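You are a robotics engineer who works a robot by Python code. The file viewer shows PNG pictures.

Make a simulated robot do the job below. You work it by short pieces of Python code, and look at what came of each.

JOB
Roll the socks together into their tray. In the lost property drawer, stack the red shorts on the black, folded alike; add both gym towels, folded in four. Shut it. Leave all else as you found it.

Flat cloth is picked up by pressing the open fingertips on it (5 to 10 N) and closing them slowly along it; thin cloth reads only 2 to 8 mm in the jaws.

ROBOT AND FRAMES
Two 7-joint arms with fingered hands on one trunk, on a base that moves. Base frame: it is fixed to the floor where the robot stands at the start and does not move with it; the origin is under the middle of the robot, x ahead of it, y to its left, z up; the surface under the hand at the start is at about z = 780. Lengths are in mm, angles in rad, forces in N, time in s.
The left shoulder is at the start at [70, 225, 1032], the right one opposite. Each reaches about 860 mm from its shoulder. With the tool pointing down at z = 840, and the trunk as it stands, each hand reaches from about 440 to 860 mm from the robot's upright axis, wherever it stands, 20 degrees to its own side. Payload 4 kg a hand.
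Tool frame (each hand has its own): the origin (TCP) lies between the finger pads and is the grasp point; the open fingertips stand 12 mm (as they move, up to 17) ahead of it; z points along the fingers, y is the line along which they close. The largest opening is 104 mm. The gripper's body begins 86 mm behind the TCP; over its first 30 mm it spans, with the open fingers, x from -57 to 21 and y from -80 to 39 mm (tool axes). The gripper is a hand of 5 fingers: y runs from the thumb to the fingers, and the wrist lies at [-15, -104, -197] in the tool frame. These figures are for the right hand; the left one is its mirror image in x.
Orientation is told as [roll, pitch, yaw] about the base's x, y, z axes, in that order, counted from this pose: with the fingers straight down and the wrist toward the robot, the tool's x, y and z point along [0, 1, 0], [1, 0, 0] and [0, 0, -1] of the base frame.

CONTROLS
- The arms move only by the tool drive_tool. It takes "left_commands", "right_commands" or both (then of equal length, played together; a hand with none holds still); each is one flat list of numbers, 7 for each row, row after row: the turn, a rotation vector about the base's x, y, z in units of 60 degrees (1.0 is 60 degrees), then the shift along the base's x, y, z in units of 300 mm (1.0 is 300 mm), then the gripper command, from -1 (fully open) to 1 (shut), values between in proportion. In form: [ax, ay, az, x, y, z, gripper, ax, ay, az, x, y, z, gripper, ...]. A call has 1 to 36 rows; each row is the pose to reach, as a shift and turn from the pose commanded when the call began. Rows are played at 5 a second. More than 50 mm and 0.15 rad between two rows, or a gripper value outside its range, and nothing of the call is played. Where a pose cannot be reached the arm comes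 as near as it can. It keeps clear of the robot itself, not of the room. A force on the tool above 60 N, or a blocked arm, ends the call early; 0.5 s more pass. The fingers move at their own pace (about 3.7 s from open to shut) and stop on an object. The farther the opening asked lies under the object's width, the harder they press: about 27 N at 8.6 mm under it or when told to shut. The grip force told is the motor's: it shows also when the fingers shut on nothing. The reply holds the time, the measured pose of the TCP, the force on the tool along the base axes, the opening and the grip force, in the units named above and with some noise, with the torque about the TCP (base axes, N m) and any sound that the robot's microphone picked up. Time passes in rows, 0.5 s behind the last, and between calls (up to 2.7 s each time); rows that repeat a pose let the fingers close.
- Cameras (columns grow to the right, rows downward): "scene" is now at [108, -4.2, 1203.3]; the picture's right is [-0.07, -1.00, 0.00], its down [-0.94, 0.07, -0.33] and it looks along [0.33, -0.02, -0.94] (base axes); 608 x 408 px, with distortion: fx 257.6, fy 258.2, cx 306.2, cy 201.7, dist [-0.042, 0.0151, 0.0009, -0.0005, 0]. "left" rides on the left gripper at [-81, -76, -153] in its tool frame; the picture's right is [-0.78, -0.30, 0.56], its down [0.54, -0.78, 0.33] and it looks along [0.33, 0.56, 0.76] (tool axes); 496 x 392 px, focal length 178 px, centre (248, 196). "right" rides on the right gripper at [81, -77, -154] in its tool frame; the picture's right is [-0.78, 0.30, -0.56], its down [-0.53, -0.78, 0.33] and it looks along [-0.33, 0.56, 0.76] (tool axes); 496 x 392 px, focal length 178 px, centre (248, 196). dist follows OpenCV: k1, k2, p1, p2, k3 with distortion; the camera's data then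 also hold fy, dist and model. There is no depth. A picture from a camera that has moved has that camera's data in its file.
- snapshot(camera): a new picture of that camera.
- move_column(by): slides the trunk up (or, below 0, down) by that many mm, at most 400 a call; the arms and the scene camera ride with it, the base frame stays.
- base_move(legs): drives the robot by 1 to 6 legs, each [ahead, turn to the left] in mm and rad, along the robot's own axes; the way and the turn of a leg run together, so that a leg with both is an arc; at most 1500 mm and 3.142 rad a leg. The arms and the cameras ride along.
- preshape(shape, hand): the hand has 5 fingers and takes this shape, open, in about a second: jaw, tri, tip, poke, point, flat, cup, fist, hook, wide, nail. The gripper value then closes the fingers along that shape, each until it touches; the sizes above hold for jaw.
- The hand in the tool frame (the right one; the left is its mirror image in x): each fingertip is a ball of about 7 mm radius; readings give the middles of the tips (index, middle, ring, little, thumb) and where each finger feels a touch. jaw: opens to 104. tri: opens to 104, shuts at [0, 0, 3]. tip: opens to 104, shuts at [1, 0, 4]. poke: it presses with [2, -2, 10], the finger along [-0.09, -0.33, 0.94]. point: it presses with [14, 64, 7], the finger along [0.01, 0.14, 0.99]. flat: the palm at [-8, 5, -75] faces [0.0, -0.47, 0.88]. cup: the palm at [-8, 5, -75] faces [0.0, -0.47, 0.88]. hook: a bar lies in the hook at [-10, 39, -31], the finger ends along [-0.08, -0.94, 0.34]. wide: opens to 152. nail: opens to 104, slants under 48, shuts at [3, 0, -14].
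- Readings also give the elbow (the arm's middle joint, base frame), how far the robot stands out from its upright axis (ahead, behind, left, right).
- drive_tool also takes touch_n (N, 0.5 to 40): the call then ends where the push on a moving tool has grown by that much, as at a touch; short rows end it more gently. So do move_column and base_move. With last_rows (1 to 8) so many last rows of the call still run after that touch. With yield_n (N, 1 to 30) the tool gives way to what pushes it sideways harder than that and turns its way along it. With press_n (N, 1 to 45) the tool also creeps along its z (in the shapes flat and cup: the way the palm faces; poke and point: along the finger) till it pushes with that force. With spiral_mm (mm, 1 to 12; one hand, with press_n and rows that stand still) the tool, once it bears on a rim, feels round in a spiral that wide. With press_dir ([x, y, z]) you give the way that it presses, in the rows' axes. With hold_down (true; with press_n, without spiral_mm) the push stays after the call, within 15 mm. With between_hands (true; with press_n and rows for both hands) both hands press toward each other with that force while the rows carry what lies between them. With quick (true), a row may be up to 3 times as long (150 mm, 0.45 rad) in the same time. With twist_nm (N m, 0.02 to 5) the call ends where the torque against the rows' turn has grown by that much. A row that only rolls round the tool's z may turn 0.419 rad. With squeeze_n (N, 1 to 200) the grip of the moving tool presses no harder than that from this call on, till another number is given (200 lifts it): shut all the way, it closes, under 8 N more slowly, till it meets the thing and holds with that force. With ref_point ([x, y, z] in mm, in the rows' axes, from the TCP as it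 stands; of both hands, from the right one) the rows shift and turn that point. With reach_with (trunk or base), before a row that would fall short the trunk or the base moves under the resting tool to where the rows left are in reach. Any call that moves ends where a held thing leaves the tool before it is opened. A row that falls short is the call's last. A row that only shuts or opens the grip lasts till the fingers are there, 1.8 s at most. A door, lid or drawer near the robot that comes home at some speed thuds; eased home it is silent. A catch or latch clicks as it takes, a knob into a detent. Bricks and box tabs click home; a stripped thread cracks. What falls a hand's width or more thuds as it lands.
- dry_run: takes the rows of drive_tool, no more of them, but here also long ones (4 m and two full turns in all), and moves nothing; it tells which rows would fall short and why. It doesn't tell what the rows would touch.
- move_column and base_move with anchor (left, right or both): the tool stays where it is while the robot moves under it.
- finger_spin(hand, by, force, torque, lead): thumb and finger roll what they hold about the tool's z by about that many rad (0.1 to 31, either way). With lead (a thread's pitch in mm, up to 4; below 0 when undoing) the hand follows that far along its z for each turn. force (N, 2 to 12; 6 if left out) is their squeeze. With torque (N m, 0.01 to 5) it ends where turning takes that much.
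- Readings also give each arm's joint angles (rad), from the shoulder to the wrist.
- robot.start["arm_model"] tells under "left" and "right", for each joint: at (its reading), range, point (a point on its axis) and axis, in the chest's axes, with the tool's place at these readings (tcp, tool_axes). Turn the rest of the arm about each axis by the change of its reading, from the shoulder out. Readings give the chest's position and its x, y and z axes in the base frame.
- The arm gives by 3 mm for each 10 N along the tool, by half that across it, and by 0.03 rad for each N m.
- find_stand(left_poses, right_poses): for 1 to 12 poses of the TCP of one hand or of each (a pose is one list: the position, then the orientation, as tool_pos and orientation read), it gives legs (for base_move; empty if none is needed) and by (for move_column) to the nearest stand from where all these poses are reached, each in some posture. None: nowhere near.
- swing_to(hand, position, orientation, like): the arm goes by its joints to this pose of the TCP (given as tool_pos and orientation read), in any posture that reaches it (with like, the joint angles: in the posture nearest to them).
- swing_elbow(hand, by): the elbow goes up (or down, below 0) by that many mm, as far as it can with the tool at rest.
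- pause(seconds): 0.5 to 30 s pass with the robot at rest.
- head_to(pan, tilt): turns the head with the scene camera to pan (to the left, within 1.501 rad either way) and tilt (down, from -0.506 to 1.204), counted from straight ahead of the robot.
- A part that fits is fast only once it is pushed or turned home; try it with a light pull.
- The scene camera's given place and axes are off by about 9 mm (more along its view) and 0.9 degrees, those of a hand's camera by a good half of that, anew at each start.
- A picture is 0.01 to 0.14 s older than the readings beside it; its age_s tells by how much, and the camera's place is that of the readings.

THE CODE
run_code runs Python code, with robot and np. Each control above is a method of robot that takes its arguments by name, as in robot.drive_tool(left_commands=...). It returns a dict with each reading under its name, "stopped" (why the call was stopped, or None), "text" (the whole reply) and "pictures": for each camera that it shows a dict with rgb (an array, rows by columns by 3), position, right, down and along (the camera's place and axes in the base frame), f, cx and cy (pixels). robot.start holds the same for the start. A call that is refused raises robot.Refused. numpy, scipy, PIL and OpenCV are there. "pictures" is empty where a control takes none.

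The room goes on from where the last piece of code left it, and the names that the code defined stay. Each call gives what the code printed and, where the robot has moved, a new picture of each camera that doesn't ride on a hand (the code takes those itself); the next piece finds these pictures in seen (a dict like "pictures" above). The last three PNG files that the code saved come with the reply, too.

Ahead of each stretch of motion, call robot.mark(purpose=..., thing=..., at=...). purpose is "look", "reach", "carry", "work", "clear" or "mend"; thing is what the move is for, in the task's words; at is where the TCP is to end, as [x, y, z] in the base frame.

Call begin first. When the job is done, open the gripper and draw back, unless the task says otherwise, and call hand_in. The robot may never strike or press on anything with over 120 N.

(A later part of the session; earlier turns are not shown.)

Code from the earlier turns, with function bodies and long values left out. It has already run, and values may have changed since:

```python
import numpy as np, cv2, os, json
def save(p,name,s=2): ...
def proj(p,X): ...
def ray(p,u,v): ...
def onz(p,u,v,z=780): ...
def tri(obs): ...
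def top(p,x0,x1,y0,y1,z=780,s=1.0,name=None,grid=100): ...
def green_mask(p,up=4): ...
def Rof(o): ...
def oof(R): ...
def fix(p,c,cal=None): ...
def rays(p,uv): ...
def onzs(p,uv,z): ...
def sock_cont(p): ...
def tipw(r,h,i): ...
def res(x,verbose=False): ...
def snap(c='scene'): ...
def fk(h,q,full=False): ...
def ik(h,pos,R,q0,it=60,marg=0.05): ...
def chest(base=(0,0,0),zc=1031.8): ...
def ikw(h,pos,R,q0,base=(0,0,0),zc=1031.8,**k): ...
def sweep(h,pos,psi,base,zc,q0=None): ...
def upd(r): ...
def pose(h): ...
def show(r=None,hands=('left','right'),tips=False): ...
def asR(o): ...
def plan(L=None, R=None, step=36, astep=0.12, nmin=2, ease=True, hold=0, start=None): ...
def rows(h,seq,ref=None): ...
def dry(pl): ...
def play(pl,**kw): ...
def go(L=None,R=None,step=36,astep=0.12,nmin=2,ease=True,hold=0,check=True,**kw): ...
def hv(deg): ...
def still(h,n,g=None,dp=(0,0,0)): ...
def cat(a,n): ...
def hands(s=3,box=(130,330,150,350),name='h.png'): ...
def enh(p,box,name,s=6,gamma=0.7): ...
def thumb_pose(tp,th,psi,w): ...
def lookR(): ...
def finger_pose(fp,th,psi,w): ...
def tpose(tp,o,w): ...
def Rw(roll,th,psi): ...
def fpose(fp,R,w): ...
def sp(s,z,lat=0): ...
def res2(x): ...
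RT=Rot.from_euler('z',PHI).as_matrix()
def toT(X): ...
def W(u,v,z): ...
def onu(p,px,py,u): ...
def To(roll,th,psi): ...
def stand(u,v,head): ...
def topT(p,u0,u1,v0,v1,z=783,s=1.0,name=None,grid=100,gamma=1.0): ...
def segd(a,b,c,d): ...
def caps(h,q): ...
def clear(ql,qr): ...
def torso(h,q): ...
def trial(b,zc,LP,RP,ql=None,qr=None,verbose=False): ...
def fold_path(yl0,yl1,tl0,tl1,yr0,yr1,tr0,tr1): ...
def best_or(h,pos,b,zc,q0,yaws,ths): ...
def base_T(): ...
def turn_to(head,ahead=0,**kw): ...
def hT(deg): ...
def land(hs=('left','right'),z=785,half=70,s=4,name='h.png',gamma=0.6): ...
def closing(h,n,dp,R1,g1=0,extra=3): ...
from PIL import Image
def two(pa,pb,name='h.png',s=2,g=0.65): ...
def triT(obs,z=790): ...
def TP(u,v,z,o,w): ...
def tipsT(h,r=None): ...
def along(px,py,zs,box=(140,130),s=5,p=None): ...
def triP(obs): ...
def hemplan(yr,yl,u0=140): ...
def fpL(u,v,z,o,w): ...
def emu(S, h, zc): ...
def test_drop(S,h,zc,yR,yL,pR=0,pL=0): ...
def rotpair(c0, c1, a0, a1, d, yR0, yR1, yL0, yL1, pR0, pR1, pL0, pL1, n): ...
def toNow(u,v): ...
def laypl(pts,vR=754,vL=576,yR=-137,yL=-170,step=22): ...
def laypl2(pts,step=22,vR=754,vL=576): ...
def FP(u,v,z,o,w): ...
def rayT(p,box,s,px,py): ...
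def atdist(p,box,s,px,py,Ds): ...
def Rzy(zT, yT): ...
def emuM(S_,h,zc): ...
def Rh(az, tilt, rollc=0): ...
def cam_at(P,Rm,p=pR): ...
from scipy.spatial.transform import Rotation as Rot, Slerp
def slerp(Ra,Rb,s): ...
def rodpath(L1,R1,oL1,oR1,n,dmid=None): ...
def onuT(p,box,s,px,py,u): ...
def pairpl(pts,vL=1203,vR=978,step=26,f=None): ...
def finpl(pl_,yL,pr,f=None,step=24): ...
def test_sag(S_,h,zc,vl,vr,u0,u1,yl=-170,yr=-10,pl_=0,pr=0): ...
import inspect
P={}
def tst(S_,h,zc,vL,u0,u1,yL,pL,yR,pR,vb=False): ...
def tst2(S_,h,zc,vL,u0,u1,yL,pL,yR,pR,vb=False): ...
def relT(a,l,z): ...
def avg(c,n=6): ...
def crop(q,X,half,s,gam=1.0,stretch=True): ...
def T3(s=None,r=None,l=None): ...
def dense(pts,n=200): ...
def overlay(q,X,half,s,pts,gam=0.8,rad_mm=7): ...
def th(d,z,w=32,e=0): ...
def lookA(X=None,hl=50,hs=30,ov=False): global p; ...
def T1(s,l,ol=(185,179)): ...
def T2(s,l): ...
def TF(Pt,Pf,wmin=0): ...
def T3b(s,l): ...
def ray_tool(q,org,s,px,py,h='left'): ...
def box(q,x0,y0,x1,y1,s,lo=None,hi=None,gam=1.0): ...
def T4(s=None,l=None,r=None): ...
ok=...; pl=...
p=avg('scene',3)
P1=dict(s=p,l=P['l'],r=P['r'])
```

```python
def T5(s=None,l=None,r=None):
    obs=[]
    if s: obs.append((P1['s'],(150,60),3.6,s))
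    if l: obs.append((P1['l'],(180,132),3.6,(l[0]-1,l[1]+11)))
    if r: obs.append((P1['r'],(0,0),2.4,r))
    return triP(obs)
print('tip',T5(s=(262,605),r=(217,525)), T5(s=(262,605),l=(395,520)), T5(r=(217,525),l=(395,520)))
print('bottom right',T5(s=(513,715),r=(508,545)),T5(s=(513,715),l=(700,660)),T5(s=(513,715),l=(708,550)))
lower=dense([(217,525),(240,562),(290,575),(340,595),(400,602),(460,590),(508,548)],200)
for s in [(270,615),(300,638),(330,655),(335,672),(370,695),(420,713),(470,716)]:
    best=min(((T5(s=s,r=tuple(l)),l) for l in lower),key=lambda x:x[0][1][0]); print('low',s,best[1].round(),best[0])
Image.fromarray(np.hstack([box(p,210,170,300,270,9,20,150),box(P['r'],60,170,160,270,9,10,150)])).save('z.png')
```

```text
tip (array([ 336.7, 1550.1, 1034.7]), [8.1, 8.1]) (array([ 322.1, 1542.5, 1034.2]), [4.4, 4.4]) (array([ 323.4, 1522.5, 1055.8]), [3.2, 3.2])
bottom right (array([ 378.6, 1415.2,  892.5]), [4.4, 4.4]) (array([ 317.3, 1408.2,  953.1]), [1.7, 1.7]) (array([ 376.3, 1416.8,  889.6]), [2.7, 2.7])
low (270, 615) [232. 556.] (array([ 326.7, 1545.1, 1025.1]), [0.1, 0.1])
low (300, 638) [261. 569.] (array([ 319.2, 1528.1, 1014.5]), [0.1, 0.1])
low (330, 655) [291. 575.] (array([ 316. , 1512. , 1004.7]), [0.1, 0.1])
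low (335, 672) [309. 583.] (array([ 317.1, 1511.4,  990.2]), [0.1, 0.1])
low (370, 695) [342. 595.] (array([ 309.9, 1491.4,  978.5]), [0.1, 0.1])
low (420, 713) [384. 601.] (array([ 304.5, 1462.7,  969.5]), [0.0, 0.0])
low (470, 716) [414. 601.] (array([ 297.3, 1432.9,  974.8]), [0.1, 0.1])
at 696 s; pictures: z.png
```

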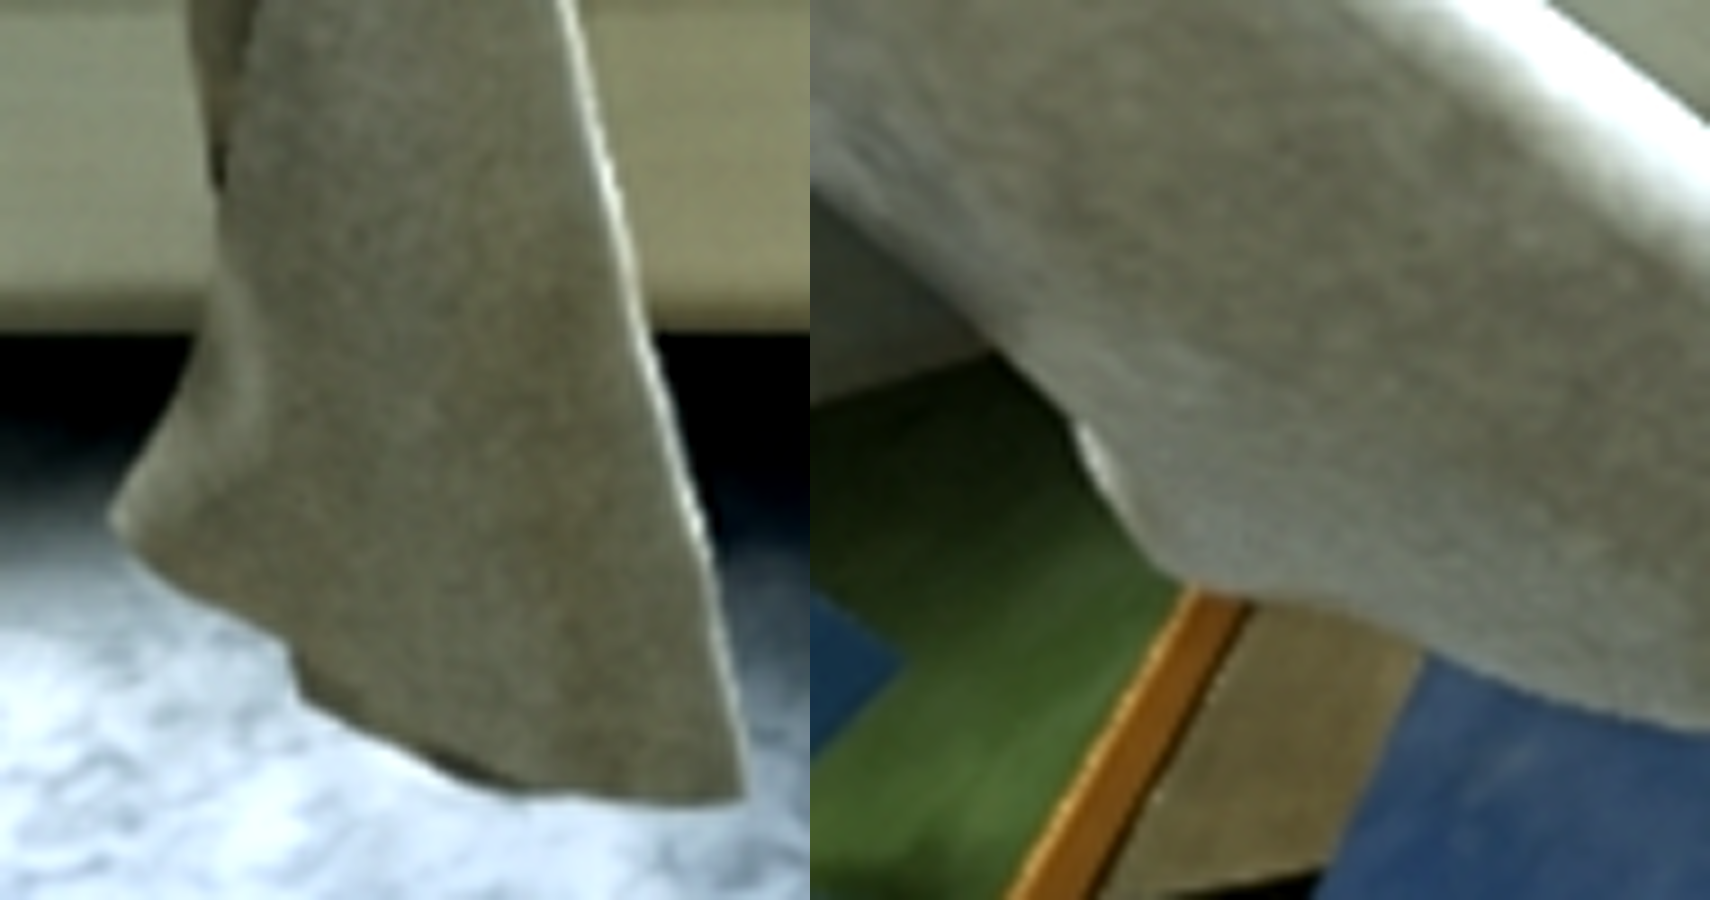

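```python
def Lr(yaw,roll,pitch=0):
    a,r_,t=np.radians([yaw,roll,pitch]); yh=np.array([np.cos(a),np.sin(a),0]); xh=np.array([-np.sin(a),np.cos(a),0]); dn=np.array([0,0,-1.])
    y=yh*np.cos(t)+dn*np.sin(t); z0=dn*np.cos(t)-yh*np.sin(t); z=z0*np.cos(r_)+xh*np.sin(r_)
    return Rzy(z,y)
print(np.abs(Lr(40,0,-15)-To(0,-15,40)).max())
res=None
for o in ((5,55,0),(-10,55,0),(-20,55,0),(-30,55,0)):
    pl=plan(L=[(W(350,1500,1265),Lr(*o),None)],step=20,astep=0.09); ok,n,tx=dry(pl); print(o,ok,n,tx if not ok else '')
    if ok: res=o; break
if res:
    r=play(pl); show(r); print(toT(np.array(r['left_elbow'])))
```

```text
2.6201263381153694e-14
(5, 55, 0) True 14 
t 699.3 stopped: None | base [-190.2, 716.4, 0.276] chest z 1158.0
  left [334.0, 996.6, 1265.0] [55.1 -0.1 21.8] F [-0.7, -0.6, 1.9] w 0.3 gf 17.8 elb [50.0, 1009.0, 1389.0]
  right [312.9, 771.3, 1030.4] [54.8  0.3 -3.4] F [-0.3, -0.4, 1.6] w 98.3 gf 0.1 elb [183.0, 300.0, 1097.0]
  * left joints allow a turn about the tool's z of [1.396, -0.698]
[  81.16241466 1593.33163195 1389.        ]
at 699 s; pictures: scene
```

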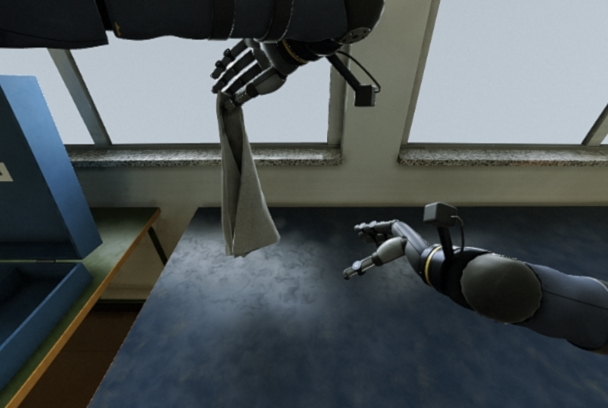

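```python
p=avg('scene',2); P['l']=avg('left',2); P['r']=avg('right',2); P1=dict(s=p,l=P['l'],r=P['r'])
Image.fromarray(np.hstack([box(p,150,60,380,320,3.6,20,170),box(P['l'],180,132,420,392,3.6,10,170)])).save('z.png')
Image.fromarray(box(P['r'],0,0,496,392,2.4,10,170)).save('z2.png')
```

```text
at 702 s; pictures: z.png, z2.png
```

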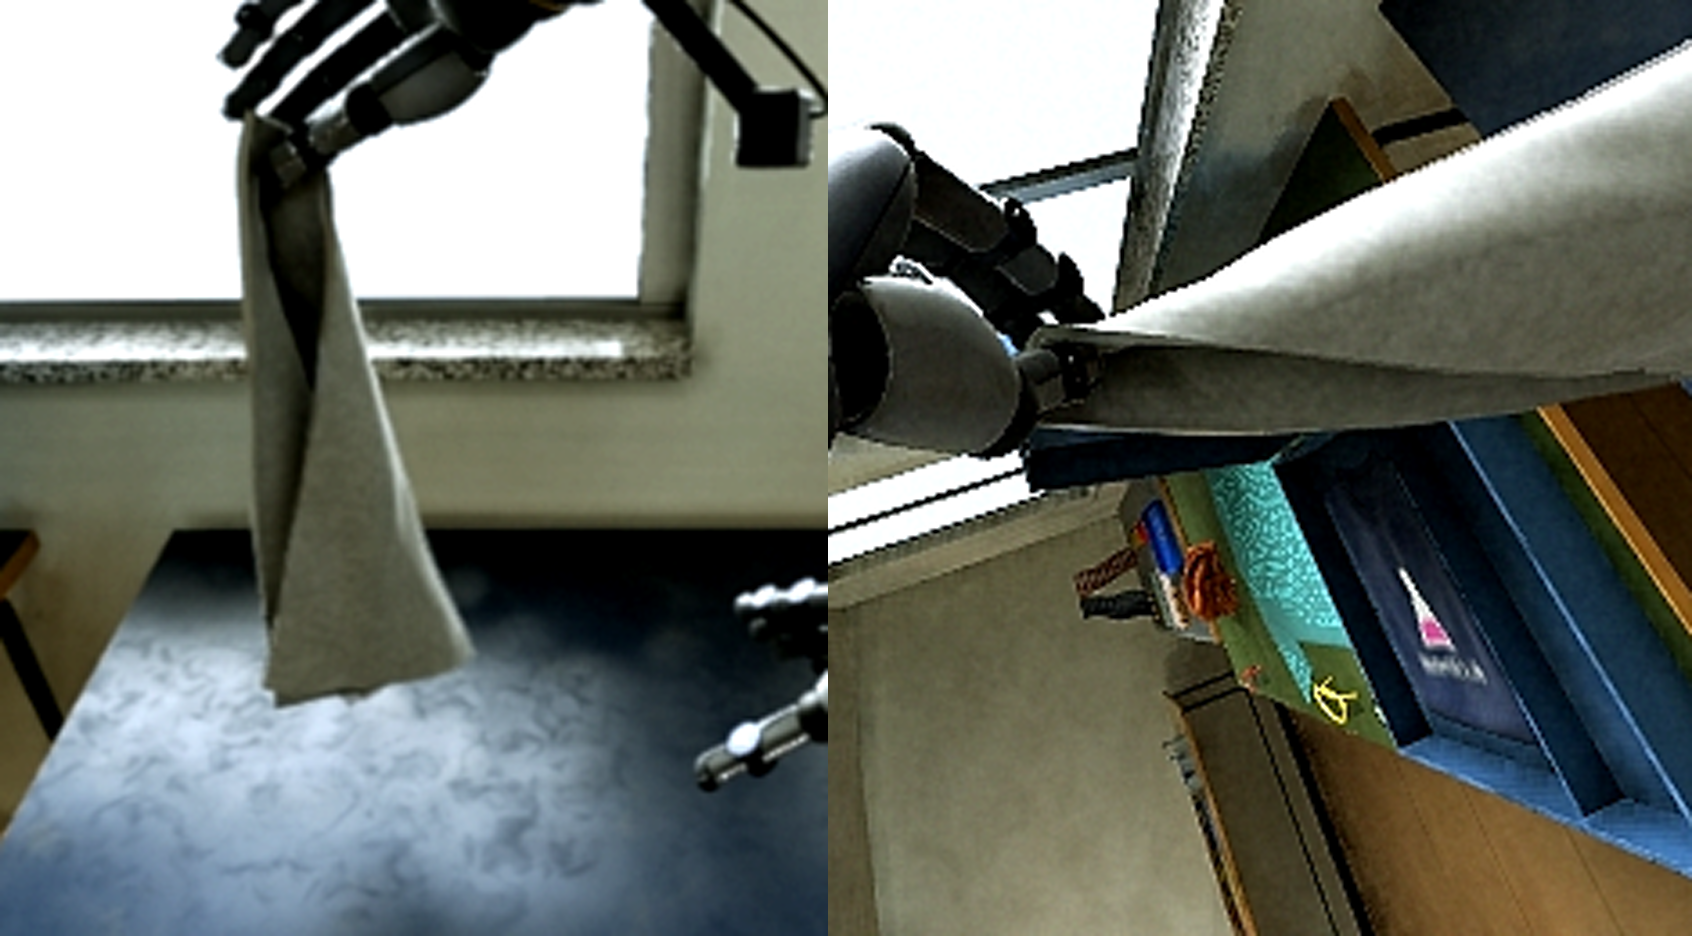

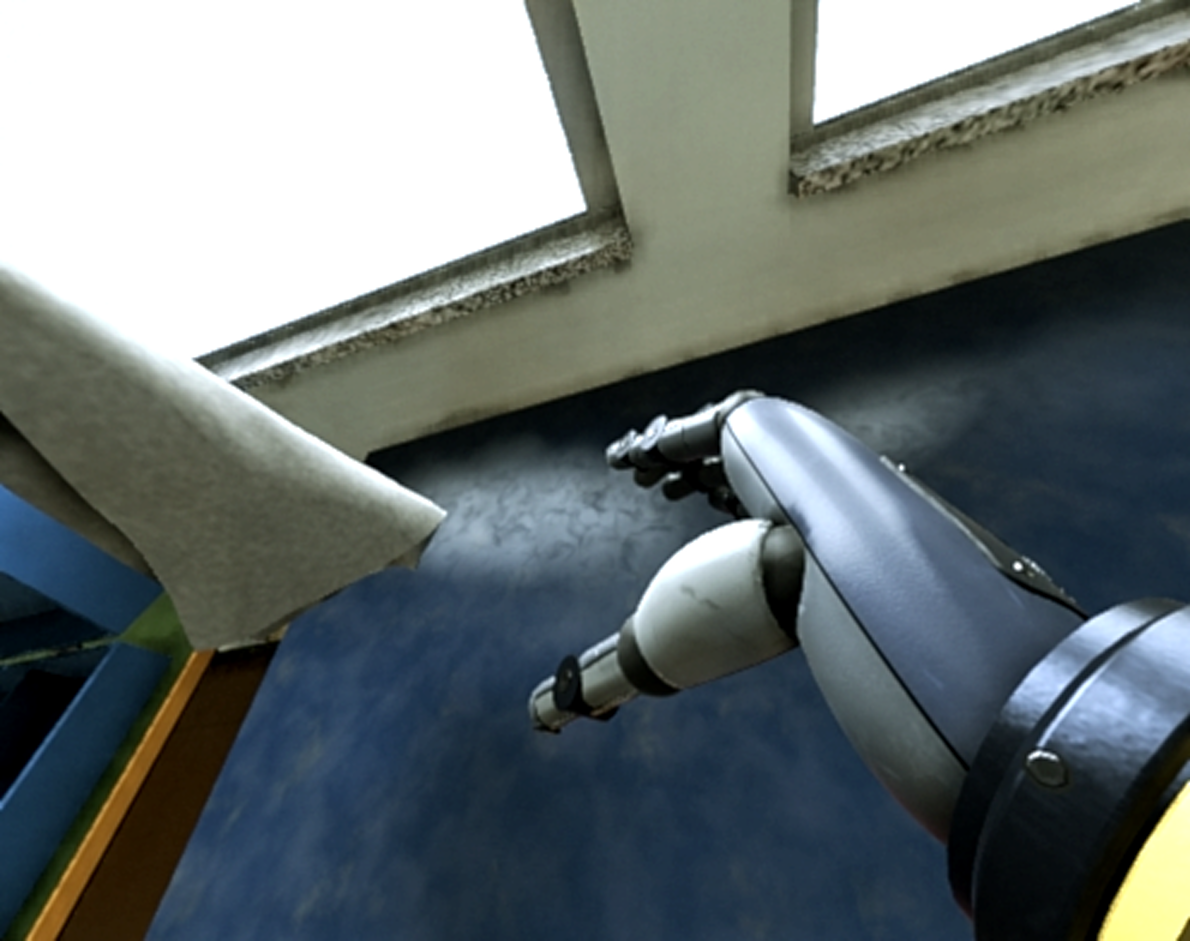

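```python
p=avg('scene',3); P['r']=avg('right',3); P1=dict(s=p,l=P['l'],r=P['r'])
Image.fromarray(np.hstack([box(p,200,170,300,270,8,20,150),box(P['r'],30,170,190,280,7.27,10,150)[:800]])).save('z.png')
print('tip',T5(s=(266,686),r=(194,650)))
print('bottom right',T5(s=(473,655),r=(446,514)))
lower=dense([(194,650),(250,638),(300,610),(380,570),(420,545),(446,514)],200)
for s in [(300,692),(340,690),(380,685),(420,675),(450,665)]:
    best=min(((T5(s=s,r=tuple(l)),l) for l in lower),key=lambda x:x[0][1][0]); print('low',s,best[1].round(),best[0])
side=dense([(0,415),(60,480),(125,535),(165,585),(194,650)],200)
for s in [(305,450),(295,520),(283,590),(270,650)]:
    best=min(((T5(s=s,r=tuple(l)),l) for l in side),key=lambda x:x[0][1][0]); print('side',s,best[1].round(),best[0])
side2=dense([(0,480),(70,530),(150,575)],200)
for s in [(250,450),(254,520),(260,590)]:
    best=min(((T5(s=s,r=tuple(l)),l) for l in side2),key=lambda x:x[0][1][0]); print('back',s,best[1].round(),best[0])
```

```text
tip (array([ 266.5, 1531.2, 1025.9]), [3.2, 3.2])
bottom right (array([ 376. , 1438.8,  953.2]), [5.5, 5.5])
low (300, 692) [194. 650.] (array([ 258.3, 1511. , 1034.7]), [0.0, 0.0])
low (340, 690) [212. 648.] (array([ 254.8, 1489.7, 1039.8]), [0.0, 0.0])
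low (380, 685) [226. 645.] (array([ 250.9, 1468.6, 1047.2]), [0.0, 0.0])
low (420, 675) [221. 646.] (array([ 242.3, 1446.9, 1062.6]), [0.0, 0.0])
low (450, 665) [206. 649.] (array([ 234.6, 1431.3, 1076.6]), [0.0, 0.0])
side (305, 450) [ 16. 434.] (array([ 307.6, 1501.7, 1145. ]), [0.1, 0.1])
side (295, 520) [ 87. 503.] (array([ 300. , 1510.5, 1109.9]), [0.1, 0.1])
side (283, 590) [148. 561.] (array([ 292.7, 1521.2, 1071.8]), [0.1, 0.1])
side (270, 650) [178. 609.] (array([ 280.3, 1530.1, 1042.4]), [0.1, 0.1])
back (250, 450) [  0. 480.] (array([ 305.6, 1529.1, 1137.9]), [7.0, 7.0])
back (254, 520) [ 47. 515.] (array([ 296.5, 1529.1, 1112.4]), [0.0, 0.0])
back (260, 590) [131. 565.] (array([ 292.3, 1532.7, 1072.1]), [0.1, 0.1])
at 702 s; pictures: z.png
```

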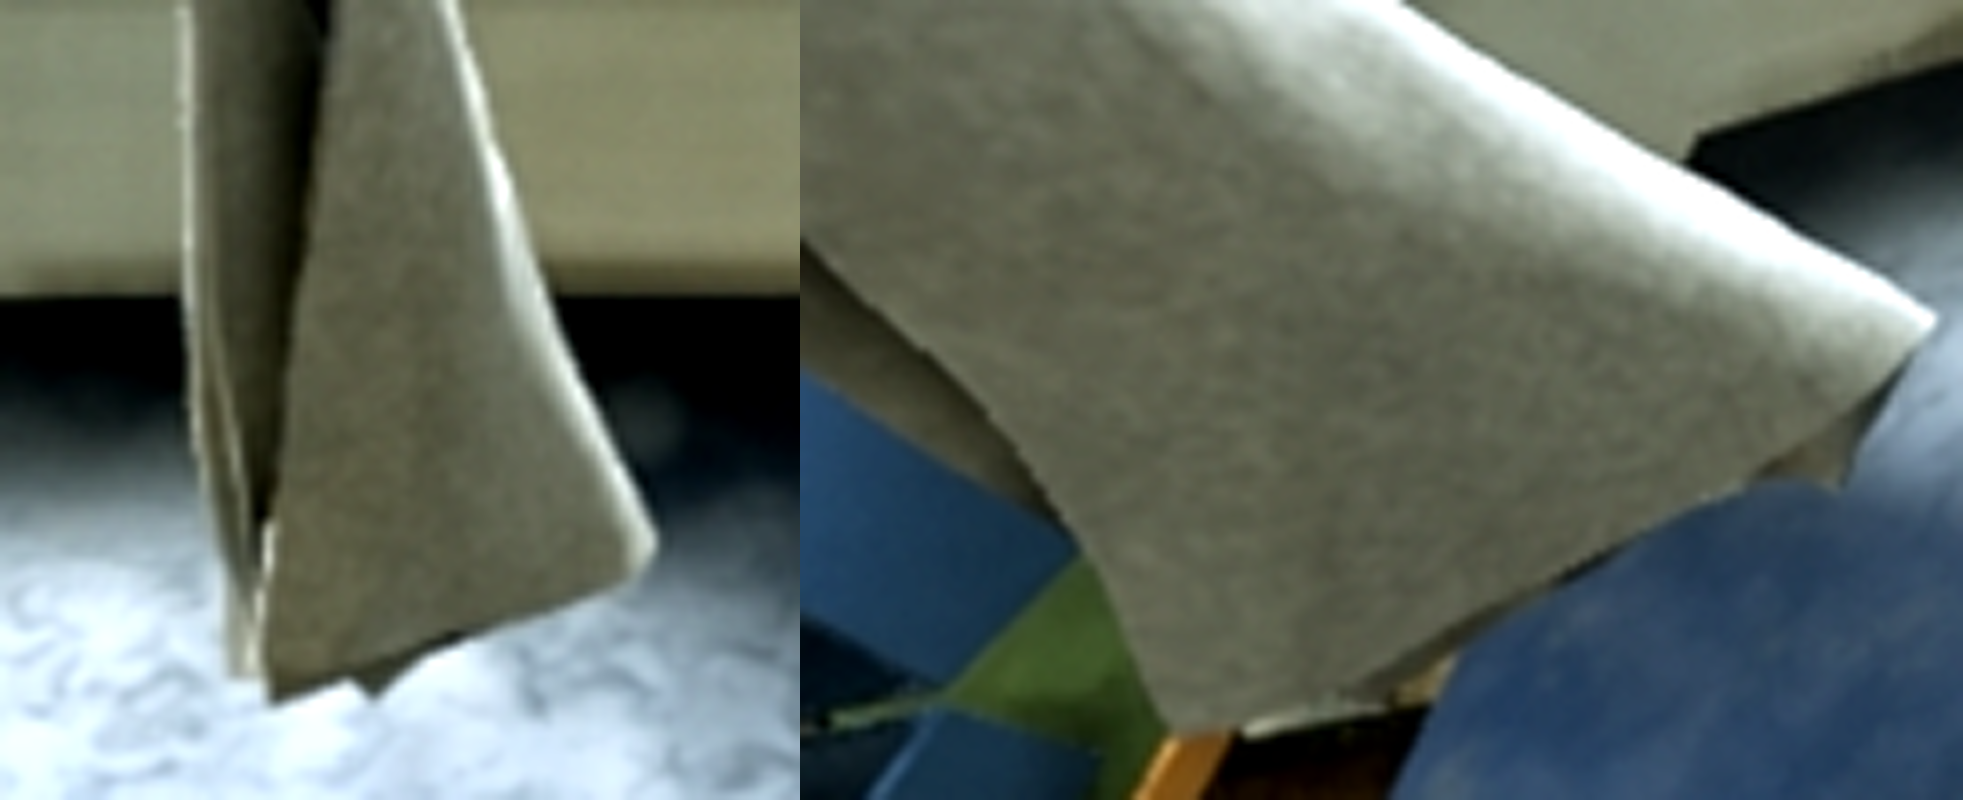

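```python
def T6(s,r): return triP([(P1['s'],(200,170),8,s),(P1['r'],(30,170),7.27,r)])
a=toT(pose('left')[0])
for nm,s,r in (('front',(273,702),(373,735)),('back',(230,675),(440,738)),('low',(375,698),(1042,488)),('fold',(655,545),(1135,320))):
    X,e=T6(s,r); print(nm,X,e,round(np.linalg.norm(X-a)))
for nm,s,r in (('front',(230,675),(373,735)),('back',(273,702),(440,738))):
    X,e=T6(s,r); print('alt',nm,X,e,round(np.linalg.norm(X-a)))
```

```text
front [ 254.9 1510.2 1030.8] [4.7, 4.7] 253
back [ 266.4 1523.9 1017.5] [2.1, 2.1] 262
low [ 394.  1533.   872.2] [1.3, 1.3] 397
fold [ 377.3 1437.   958.3] [1.3, 1.3] 314
alt front [ 260.9 1521.3 1027.5] [0.8, 0.8] 254
alt back [ 260.3 1512.6 1021. ] [1.9, 1.9] 260
at 702 s; pictures: none, as the robot has not moved
```

```python
fe=dense([(-220,30),(0,240),(110,340),(200,420),(285,555),(330,650),(373,735)],300)
be=dense([(-220,220),(0,370),(100,440),(200,505),(265,535),(330,600)],300)
for s in [(330,20),(315,200),(295,380),(275,520),(262,600),(265,680)]:
    best=min(((T6(s,tuple(l)),l) for l in fe),key=lambda x:x[0][1][0]); print('front',s,best[1].round(),best[0])
for s in [(187,20),(192,200),(207,360),(235,455),(250,560)]:
    best=min(((T6(s,tuple(l)),l) for l in be),key=lambda x:x[0][1][0]); print('back',s,best[1].round(),best[0])
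def Rin(az,tilt,pit):
    a,t,q=np.radians([az,tilt,pit]); f=np.array([np.cos(a),np.sin(a),0]); n=np.array([-np.sin(a),np.cos(a),0]); z0=f*np.cos(t)+np.array([0,0,-np.sin(t)])
    return Rzy(z0*np.cos(q)+n*np.sin(q),n*np.cos(q)-z0*np.sin(q))
oI=Rin(-28,40,25)
pl=plan(R=[(W(250,1400,1100),slerp(pose('right')[1],oI,0.6) if False else Rin(0,50,35),60),FP(272,1526,1135,oI,45),FP(325,1508,1125,oI,45),FP(290,1516,1040,oI,45)],step=26)
print(dry(pl)); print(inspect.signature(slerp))
```

```text
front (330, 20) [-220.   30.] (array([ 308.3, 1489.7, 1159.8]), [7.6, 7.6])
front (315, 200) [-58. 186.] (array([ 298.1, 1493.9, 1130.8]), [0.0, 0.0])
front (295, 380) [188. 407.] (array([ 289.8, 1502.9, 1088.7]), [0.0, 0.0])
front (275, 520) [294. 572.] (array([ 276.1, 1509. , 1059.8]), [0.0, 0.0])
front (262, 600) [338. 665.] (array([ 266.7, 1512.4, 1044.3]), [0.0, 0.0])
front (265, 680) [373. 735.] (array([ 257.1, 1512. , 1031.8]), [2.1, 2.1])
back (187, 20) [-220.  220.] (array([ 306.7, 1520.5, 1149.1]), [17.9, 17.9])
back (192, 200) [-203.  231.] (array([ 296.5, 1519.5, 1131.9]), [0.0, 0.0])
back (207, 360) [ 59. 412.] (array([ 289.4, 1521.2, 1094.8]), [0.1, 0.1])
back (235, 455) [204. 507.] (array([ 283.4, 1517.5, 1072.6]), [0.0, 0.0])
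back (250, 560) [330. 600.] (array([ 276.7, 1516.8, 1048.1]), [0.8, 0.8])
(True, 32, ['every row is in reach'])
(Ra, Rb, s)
at 702 s; pictures: scene
```

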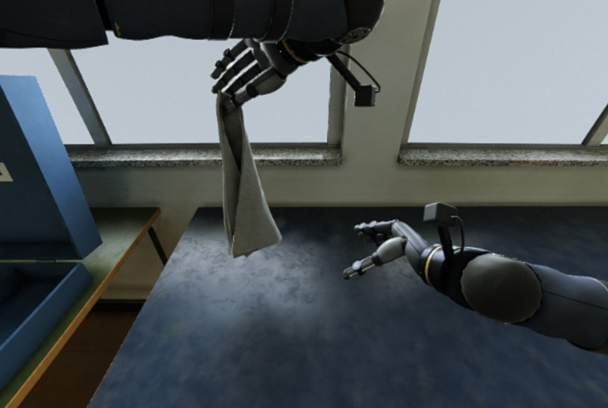

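```python
oI=Rin(-26,32,25)
robot.mark(purpose='reach',thing='white gym towel',at=[float(x) for x in FP(286,1508,1045,oI,40)[0]])
oM=slerp(pose('right')[1],oI,0.7)
pl=plan(R=[(W(215,1410,1110),oM,62),FP(252,1516,1136,oI,44),FP(272,1517,1132,oI,42)],step=30)
ok,n,tx=dry(pl); print(ok,n,tx if not ok else '')
# clearance of tips from the towel along the way
print([ (toT(x[0]+x[1]@np.array([0,x[2]/2+7,4]))).round().tolist() for x in pl['right'][::2]])
if ok:
    r=play(pl); show(r,('right',)); print(tipsT('right'))
    p=avg('scene',3); P['r']=avg('right',3); P['l']=avg('left',2); P1=dict(s=p,l=P['l'],r=P['r'])
    Image.fromarray(np.hstack([box(p,195,160,305,280,7,15,150),box(P['r'],170,150,310,290,6,10,150)])).save('z.png')
```

```text
False 22 ['right hand would fall short: row 6, 7, 8, 9, 10 (row 6: joint 4 at its end (1 is at the shoulder); short by 5.0 mm and 0.052 rad; another posture of the arm reaches the last pose; with reach_with the robot looks for a place from which the rows are in reach)']
[[314.0, 1278.0, 1033.0], [297.0, 1296.0, 1054.0], [280.0, 1318.0, 1074.0], [265.0, 1343.0, 1090.0], [252.0, 1368.0, 1104.0], [243.0, 1393.0, 1115.0], [237.0, 1418.0, 1123.0], [236.0, 1441.0, 1129.0], [238.0, 1468.0, 1134.0], [245.0, 1497.0, 1137.0], [257.0, 1517.0, 1135.0]]
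at 702 s; pictures: scene
```

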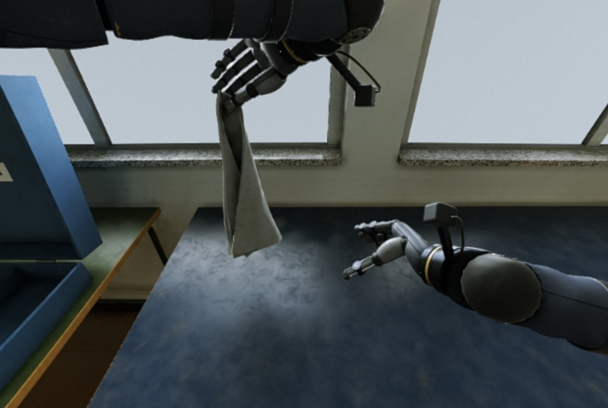

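```python
R0=pose('right')[1]
for um,fr in ((250,0.55),(262,0.5),(262,0.4)):
    pl=plan(R=[(W(um,1385,1095),slerp(R0,oI,fr),66),FP(254,1490,1134,slerp(R0,oI,0.9),48),FP(272,1517,1132,oI,42)],step=30)
    ok,n,tx=dry(pl); print(ok,n,tx if not ok else '')
    if ok: break
print([ (toT(x[0]+x[1]@np.array([0,x[2]/2+7,4]))).round().tolist() for x in pl['right'][::2]])
if ok:
    r=play(pl); show(r,('right',)); print(tipsT('right'))
    p=avg('scene',3); P['r']=avg('right',3); P['l']=avg('left',2); P1=dict(s=p,l=P['l'],r=P['r'])
    Image.fromarray(np.hstack([box(p,195,160,305,280,7,15,150),box(P['r'],170,150,310,290,6,10,150)])).save('z.png')
```

```text
False 27 ["right hand would fall short: row 21, 22, 23, 24, 25, 26, 27 (row 21: the arm would meet the robot's body; short by 8.0 mm and 0.07 rad; another posture of the arm reaches the last pose; with reach_with the robot looks for a place from which the rows are in reach)"]
False 27 ["right hand would fall short: row 22, 23, 24, 25, 26, 27 (row 22: the arm would meet the robot's body; short by 13.0 mm and 0.14 rad; another posture of the arm reaches the last pose; with reach_with the robot looks for a place from which the rows are in reach)"]
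False 27 ["right hand would fall short: row 22, 23, 24, 25, 26, 27 (row 22: the arm would meet the robot's body; short by 11.0 mm and 0.157 rad; another posture of the arm reaches the last pose; with reach_with the robot looks for a place from which the rows are in reach)"]
[[318.0, 1276.0, 1033.0], [317.0, 1290.0, 1049.0], [315.0, 1306.0, 1064.0], [312.0, 1324.0, 1078.0], [309.0, 1342.0, 1090.0], [304.0, 1361.0, 1100.0], [300.0, 1380.0, 1108.0], [295.0, 1399.0, 1115.0], [285.0, 1419.0, 1123.0], [273.0, 1438.0, 1129.0], [262.0, 1456.0, 1132.0], [255.0, 1476.0, 1134.0], [257.0, 1497.0, 1133.0], [272.0, 1517.0, 1132.0]]
at 702 s; pictures: scene
```

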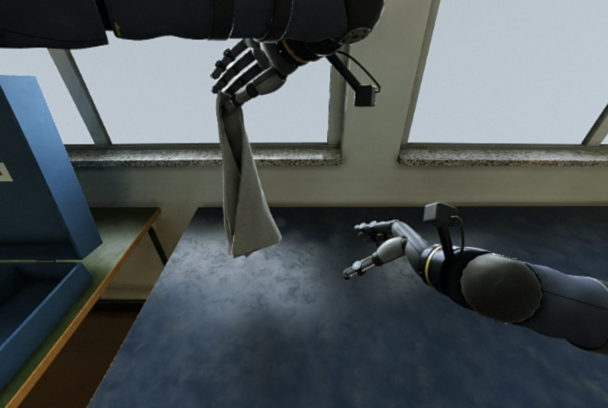

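```python
good=None
for tilt,mid in ((34,(0,50,35)),(38,(0,50,35)),(40,(0,50,35)),(44,(0,55,35))):
    oI=Rin(-27,tilt,25)
    wps=[(W(245,1400,1100),Rin(*mid),60),FP(256,1497,1135,slerp(Rin(*mid),oI,0.8),46),FP(272,1517,1132,oI,42)]
    ok,n,tx=dry(plan(R=wps+[FP(318,1500,1122,oI,42),FP(286,1508,1040,oI,42)],step=30)); print(tilt,ok,n,tx if not ok else '')
    if ok: good=wps; break
if good:
    pl=plan(R=good,step=30); ok,n,tx=dry(pl); print(ok,n)
    print([ (toT(x[0]+x[1]@np.array([0,x[2]/2+7,4]))).round().tolist() for x in pl['right'][::2]])
    if ok:
        r=play(pl); show(r,('right',)); print(tipsT('right'))
        p=avg('scene',3); P['r']=avg('right',3); P['l']=avg('left',2); P1=dict(s=p,l=P['l'],r=P['r'])
        Image.fromarray(np.hstack([box(p,195,160,305,280,7,15,150),box(P['r'],170,150,310,290,6,10,150)])).save('z.png')
```

```text
34 True 34 
True 29
[[317.0, 1274.0, 1032.0], [312.0, 1279.0, 1044.0], [304.0, 1288.0, 1057.0], [296.0, 1300.0, 1070.0], [286.0, 1314.0, 1081.0], [276.0, 1330.0, 1090.0], [266.0, 1347.0, 1098.0], [257.0, 1365.0, 1103.0], [249.0, 1383.0, 1108.0], [242.0, 1401.0, 1111.0], [237.0, 1418.0, 1113.0], [235.0, 1436.0, 1115.0], [242.0, 1462.0, 1127.0], [255.0, 1494.0, 1135.0], [272.0, 1517.0, 1132.0]]
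t 707.9 stopped: None | base [-190.2, 716.4, 0.276] chest z 1157.8
  right [256.9, 962.6, 1127.3] [-113.1  -10.3   99.7] F [-2.2, -2.6, -0.3] w 40.6 gf 0.0 elb [259.0, 587.0, 1097.0]
  * right joints allow a turn about the tool's z of [1.92, -1.745]
[[269.3, 1518.2, 1126.8], [277.5, 1513.9, 1140.9], [281.9, 1511.3, 1156.1], [280.0, 1507.9, 1175.7], [266.6, 1461.7, 1118.6]]
at 708 s; pictures: scene, z.png
```

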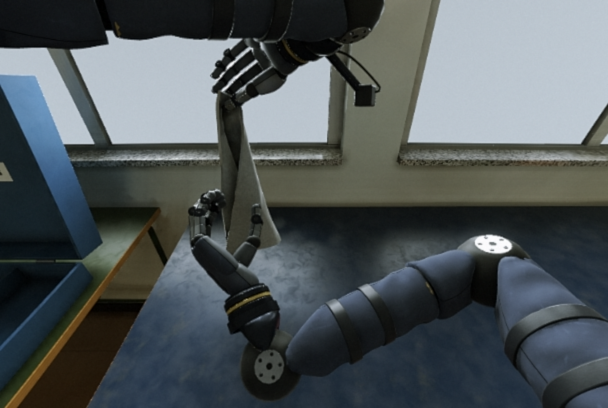

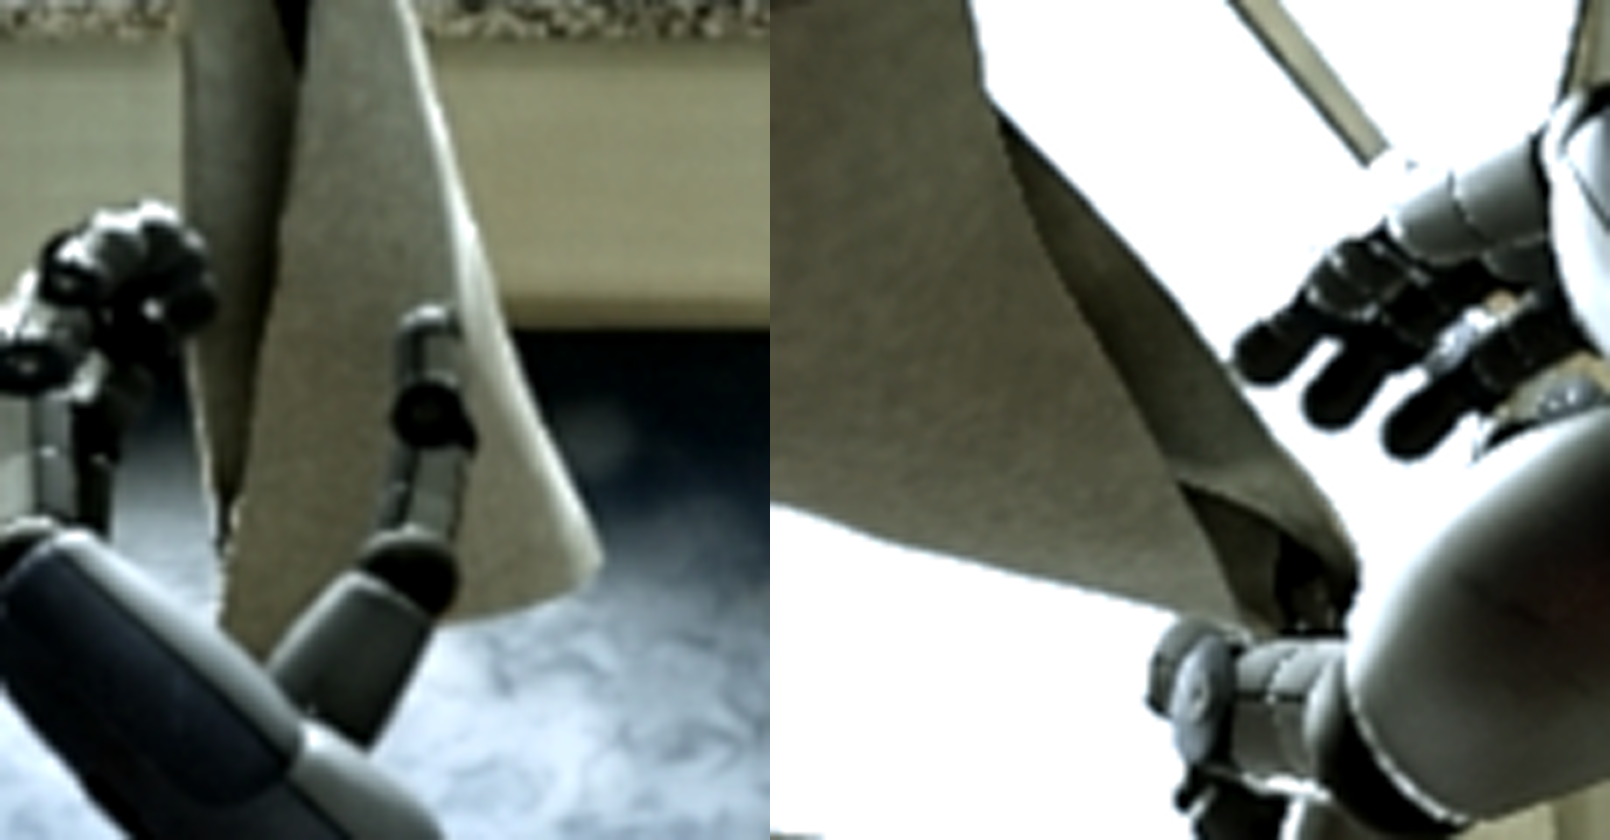

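```python
def T7(s,r): return triP([(P1['s'],(195,160),7,s),(P1['r'],(170,150),6,r)])
fe=dense([(200,0),(215,95),(260,200),(330,330),(410,480),(465,600)],300)
be=dense([(215,95),(330,215),(410,310),(480,400),(540,470),(585,560)],300)
for s in [(305,30),(290,160),(272,300),(255,420),(240,490),(228,560)]:
    best=min(((T7(s,tuple(l)),l) for l in fe),key=lambda x:x[0][1][0]); print('front',s,best[1].round(),best[0])
for s in [(185,30),(185,180),(188,350),(205,430),(220,495)]:
    best=min(((T7(s,tuple(l)),l) for l in be),key=lambda x:x[0][1][0]); print('back',s,best[1].round(),best[0])
tp=tipsT('right'); X=pose('right')[0]
Image.fromarray(np.hstack([overlay(p,X,50,8,tp,0.7),overlay(P['r'],X,100,4,tp,0.6)])).save('z.png')
```

```text
front (305, 30) [452. 570.] (array([ 309.1, 1489.6, 1182.8]), [0.0, 0.0])
front (290, 160) [427. 515.] (array([ 297.9, 1495. , 1154.7]), [0.0, 0.0])
front (272, 300) [385. 431.] (array([ 286.8, 1502. , 1122.3]), [0.0, 0.0])
front (255, 420) [327. 324.] (array([ 278.3, 1509.2, 1092.3]), [0.0, 0.0])
front (240, 490) [273. 227.] (array([ 274.9, 1515.5, 1072.5]), [0.0, 0.0])
front (228, 560) [224. 125.] (array([ 269.1, 1520.4, 1054.1]), [0.0, 0.0])
back (185, 30) [560. 505.] (array([ 291.4, 1511.1, 1192. ]), [0.0, 0.0])
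back (185, 180) [504. 426.] (array([ 286.8, 1516.6, 1156.1]), [0.0, 0.0])
back (188, 350) [397. 294.] (array([ 283.5, 1523.8, 1109.9]), [0.0, 0.0])
back (205, 430) [374. 266.] (array([ 273.6, 1520.2, 1093. ]), [0.0, 0.0])
back (220, 495) [355. 243.] (array([ 264.9, 1516.8, 1079.7]), [0.0, 0.0])
crop origin (187, 157) scale 8
crop origin (147, 136) scale 4
at 708 s; pictures: z.png
```

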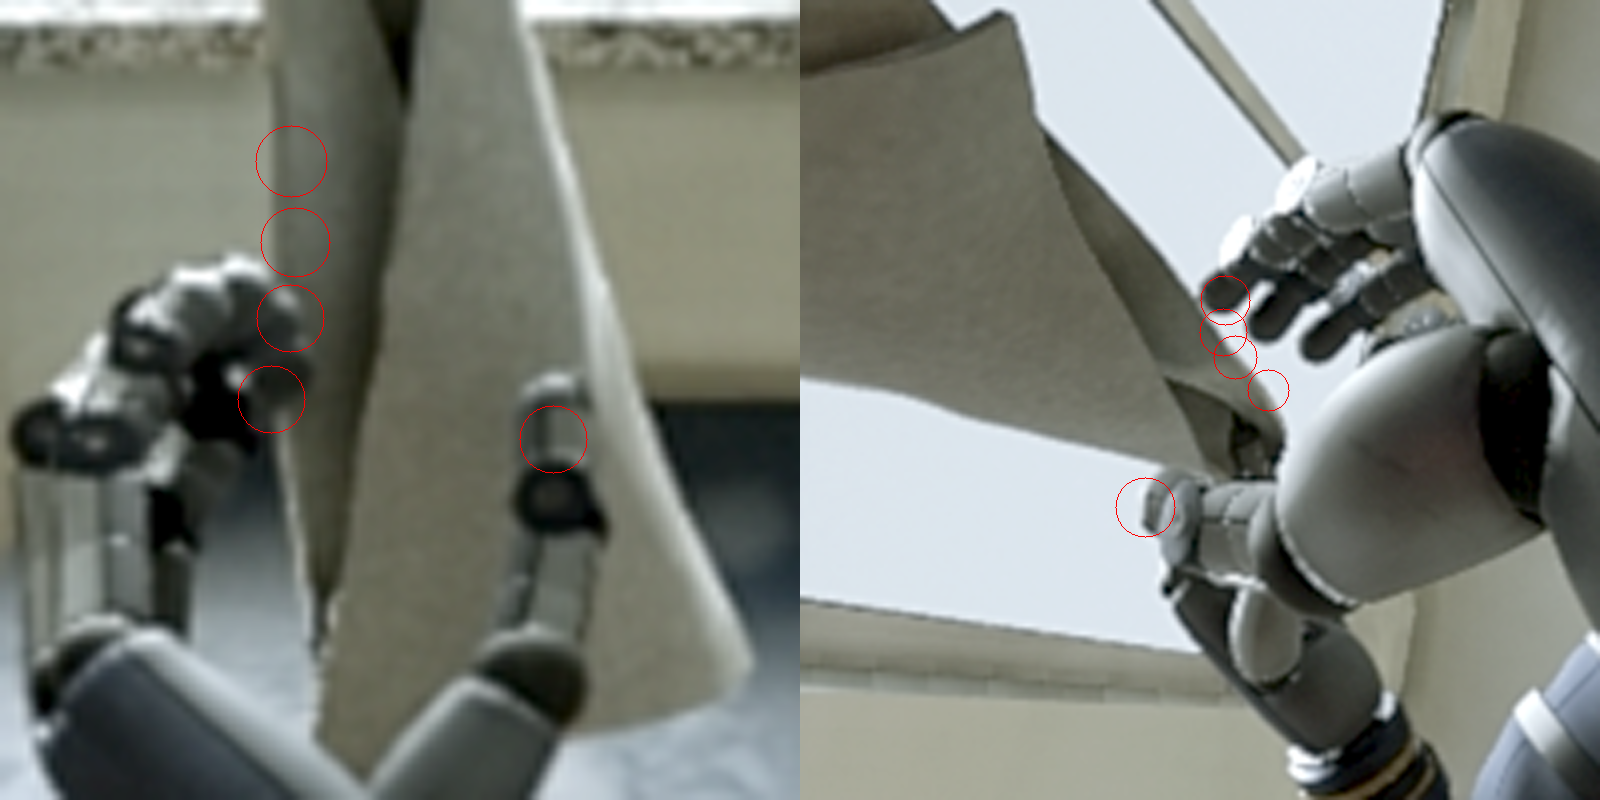

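```python
print(r['text'])
print(RT.T@pose('right')[1]); print(RT.T@oI)
```

```text
time_s: 707.9
left_tool_pos: [334.0, 996.7, 1264.8]
left_orientation: [0.96, -0.002, 0.38]
left_force: [-0.6, -0.7, 2.1]
left_moment: [-0.09, 0.04, -0.03]
left_grip_width: 0.3
left_grip_force: 18.1
left_shape: jaw
left_fingertips: [[-6.1, 8.4, 3.9], [10.9, 6.1, 2.7], [28.2, 3.1, 0.4], [42.8, 4.9, -12.6], [-0.4, -6.3, 2.4]]
left_joint angles: [2.372, 0.033, -2.04, 1.241, 1.398, -1.855, 0.606]
left_elbow: [50.0, 1009.0, 1389.0]
right_tool_pos: [256.9, 962.6, 1127.3]
right_orientation: [-1.974, -0.18, 1.74]
right_force: [-2.2, -2.6, -0.3]
right_moment: [-0.06, -0.24, 0.24]
right_grip_width: 40.6
right_grip_force: 0.0
right_shape: jaw
right_fingertips: [[6.0, 27.8, 4.0], [-10.9, 27.7, 3.7], [-26.3, 29.2, -0.3], [-42.5, 30.3, -12.0], [-0.1, -29.1, 3.8]]
right_joint angles: [1.4, 0.117, -1.805, 2.033, -0.714, -1.504, 0.096]
right_elbow: [259.0, 587.0, 1097.0]
right joints allow a turn about the tool's z of: [1.92, -1.745]
trunk travel left (down, up): [-653.0, 287.0]
robot x, y, heading: [-190.2, 716.4, 0.276]
stands out: [630.0, 270.0, 310.0, 310.0]
chest position: [-186.1, 715.7, 1157.8]
chest axes: [[0.9627, 0.2704, -0.0002], [-0.2704, 0.9627, -0.0001], [0.0002, 0.0001, 1.0]]
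head pan, tilt: [-0.002, 0.621]
[[-0.49886125  0.09875654  0.86103693]
 [ 0.25159198  0.9672064   0.03483187]
 [-0.82936056  0.23400625 -0.50734814]]
[[-0.49824453  0.09927636  0.8613342 ]
 [ 0.25386827  0.96658918  0.03544387]
 [-0.82903757  0.23632513 -0.50680088]]
at 708 s; pictures: none, as the robot has not moved
```

```python
print(R0)
o=r['right_orientation']; M=Rot.from_euler('xyz',o).as_matrix()@np.array([[0,1,0],[1,0,0],[0,0,-1.]]).T
print(RT.T@M)
q=P['r']; print(toT(np.array(q['position'])), M.T@(np.array(q['position'])-pose('right')[0]), pose('right')[1].T@(np.array(q['position'])-pose('right')[0]))
```

```text
[[ 0.03808833  0.99824753  0.04528968]
 [ 0.5755477  -0.05896504  0.81563961]
 [ 0.81688073 -0.00499998 -0.57678495]]
[[ 0.4093542   0.11857877  0.90463706]
 [ 0.11618207  0.97667164 -0.18059413]
 [-0.90494799  0.17902957  0.38602791]]
[ 154.24916622 1459.51021897  982.29730695] [  81.90415229  -68.71586595 -151.75462954] [168.48790639 -74.18369475 -23.83763441]
at 708 s; pictures: none, as the robot has not moved
```

```python
R0=np.array([[0,1,0],[1,0,0],[0,0,-1.]])
print(np.abs(Lr(40,0,-15)-To(0,-15,40)).max(), tipsT('right'))
good=None
for tilt in (18,10,25):
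    oI=Rin(-25,tilt,22)
    wps=[FP(270,1515,1145,oI,42)]
    ok,n,tx=dry(plan(R=wps+[FP(316,1497,1140,oI,42),FP(290,1508,1045,oI,42)],step=30)); print(tilt,ok,n,tx if not ok else '')
    if ok: good=wps; break
if good:
    r=go(R=good,step=30); show(r,('right',)); print(tipsT('right'))
    p=avg('scene',3); P['r']=avg('right',3); P1=dict(s=p,l=P['l'],r=P['r'])
    tp=tipsT('right'); X=pose('right')[0]
    Image.fromarray(np.hstack([overlay(p,X,50,8,tp,0.7),overlay(P['r'],X,80,5,tp,0.6)])).save('z.png')
```

```text
2.6201263381153694e-14 [[275.5, 1516.8, 1128.4], [268.3, 1514.8, 1143.6], [258.6, 1515.2, 1156.2], [241.5, 1516.5, 1166.6], [266.1, 1460.6, 1123.6]]
18 True 13 
t 710.2 stopped: None | base [-190.2, 716.4, 0.276] chest z 1156.6
  right [254.9, 958.4, 1142.5] [-73.1  -6.8 102.8] F [-0.6, -0.8, -0.3] w 40.9 gf 0.0 elb [270.0, 556.0, 1138.0]
  * right joints allow a turn about the tool's z of [1.92, -2.269]
[[267.0, 1514.5, 1138.9], [271.5, 1512.1, 1155.1], [272.1, 1511.7, 1171.0], [265.6, 1511.0, 1189.9], [264.8, 1457.3, 1138.0]]
crop origin (187, 150) scale 8
crop origin (167, 156) scale 5
at 710 s; pictures: scene, z.png
```

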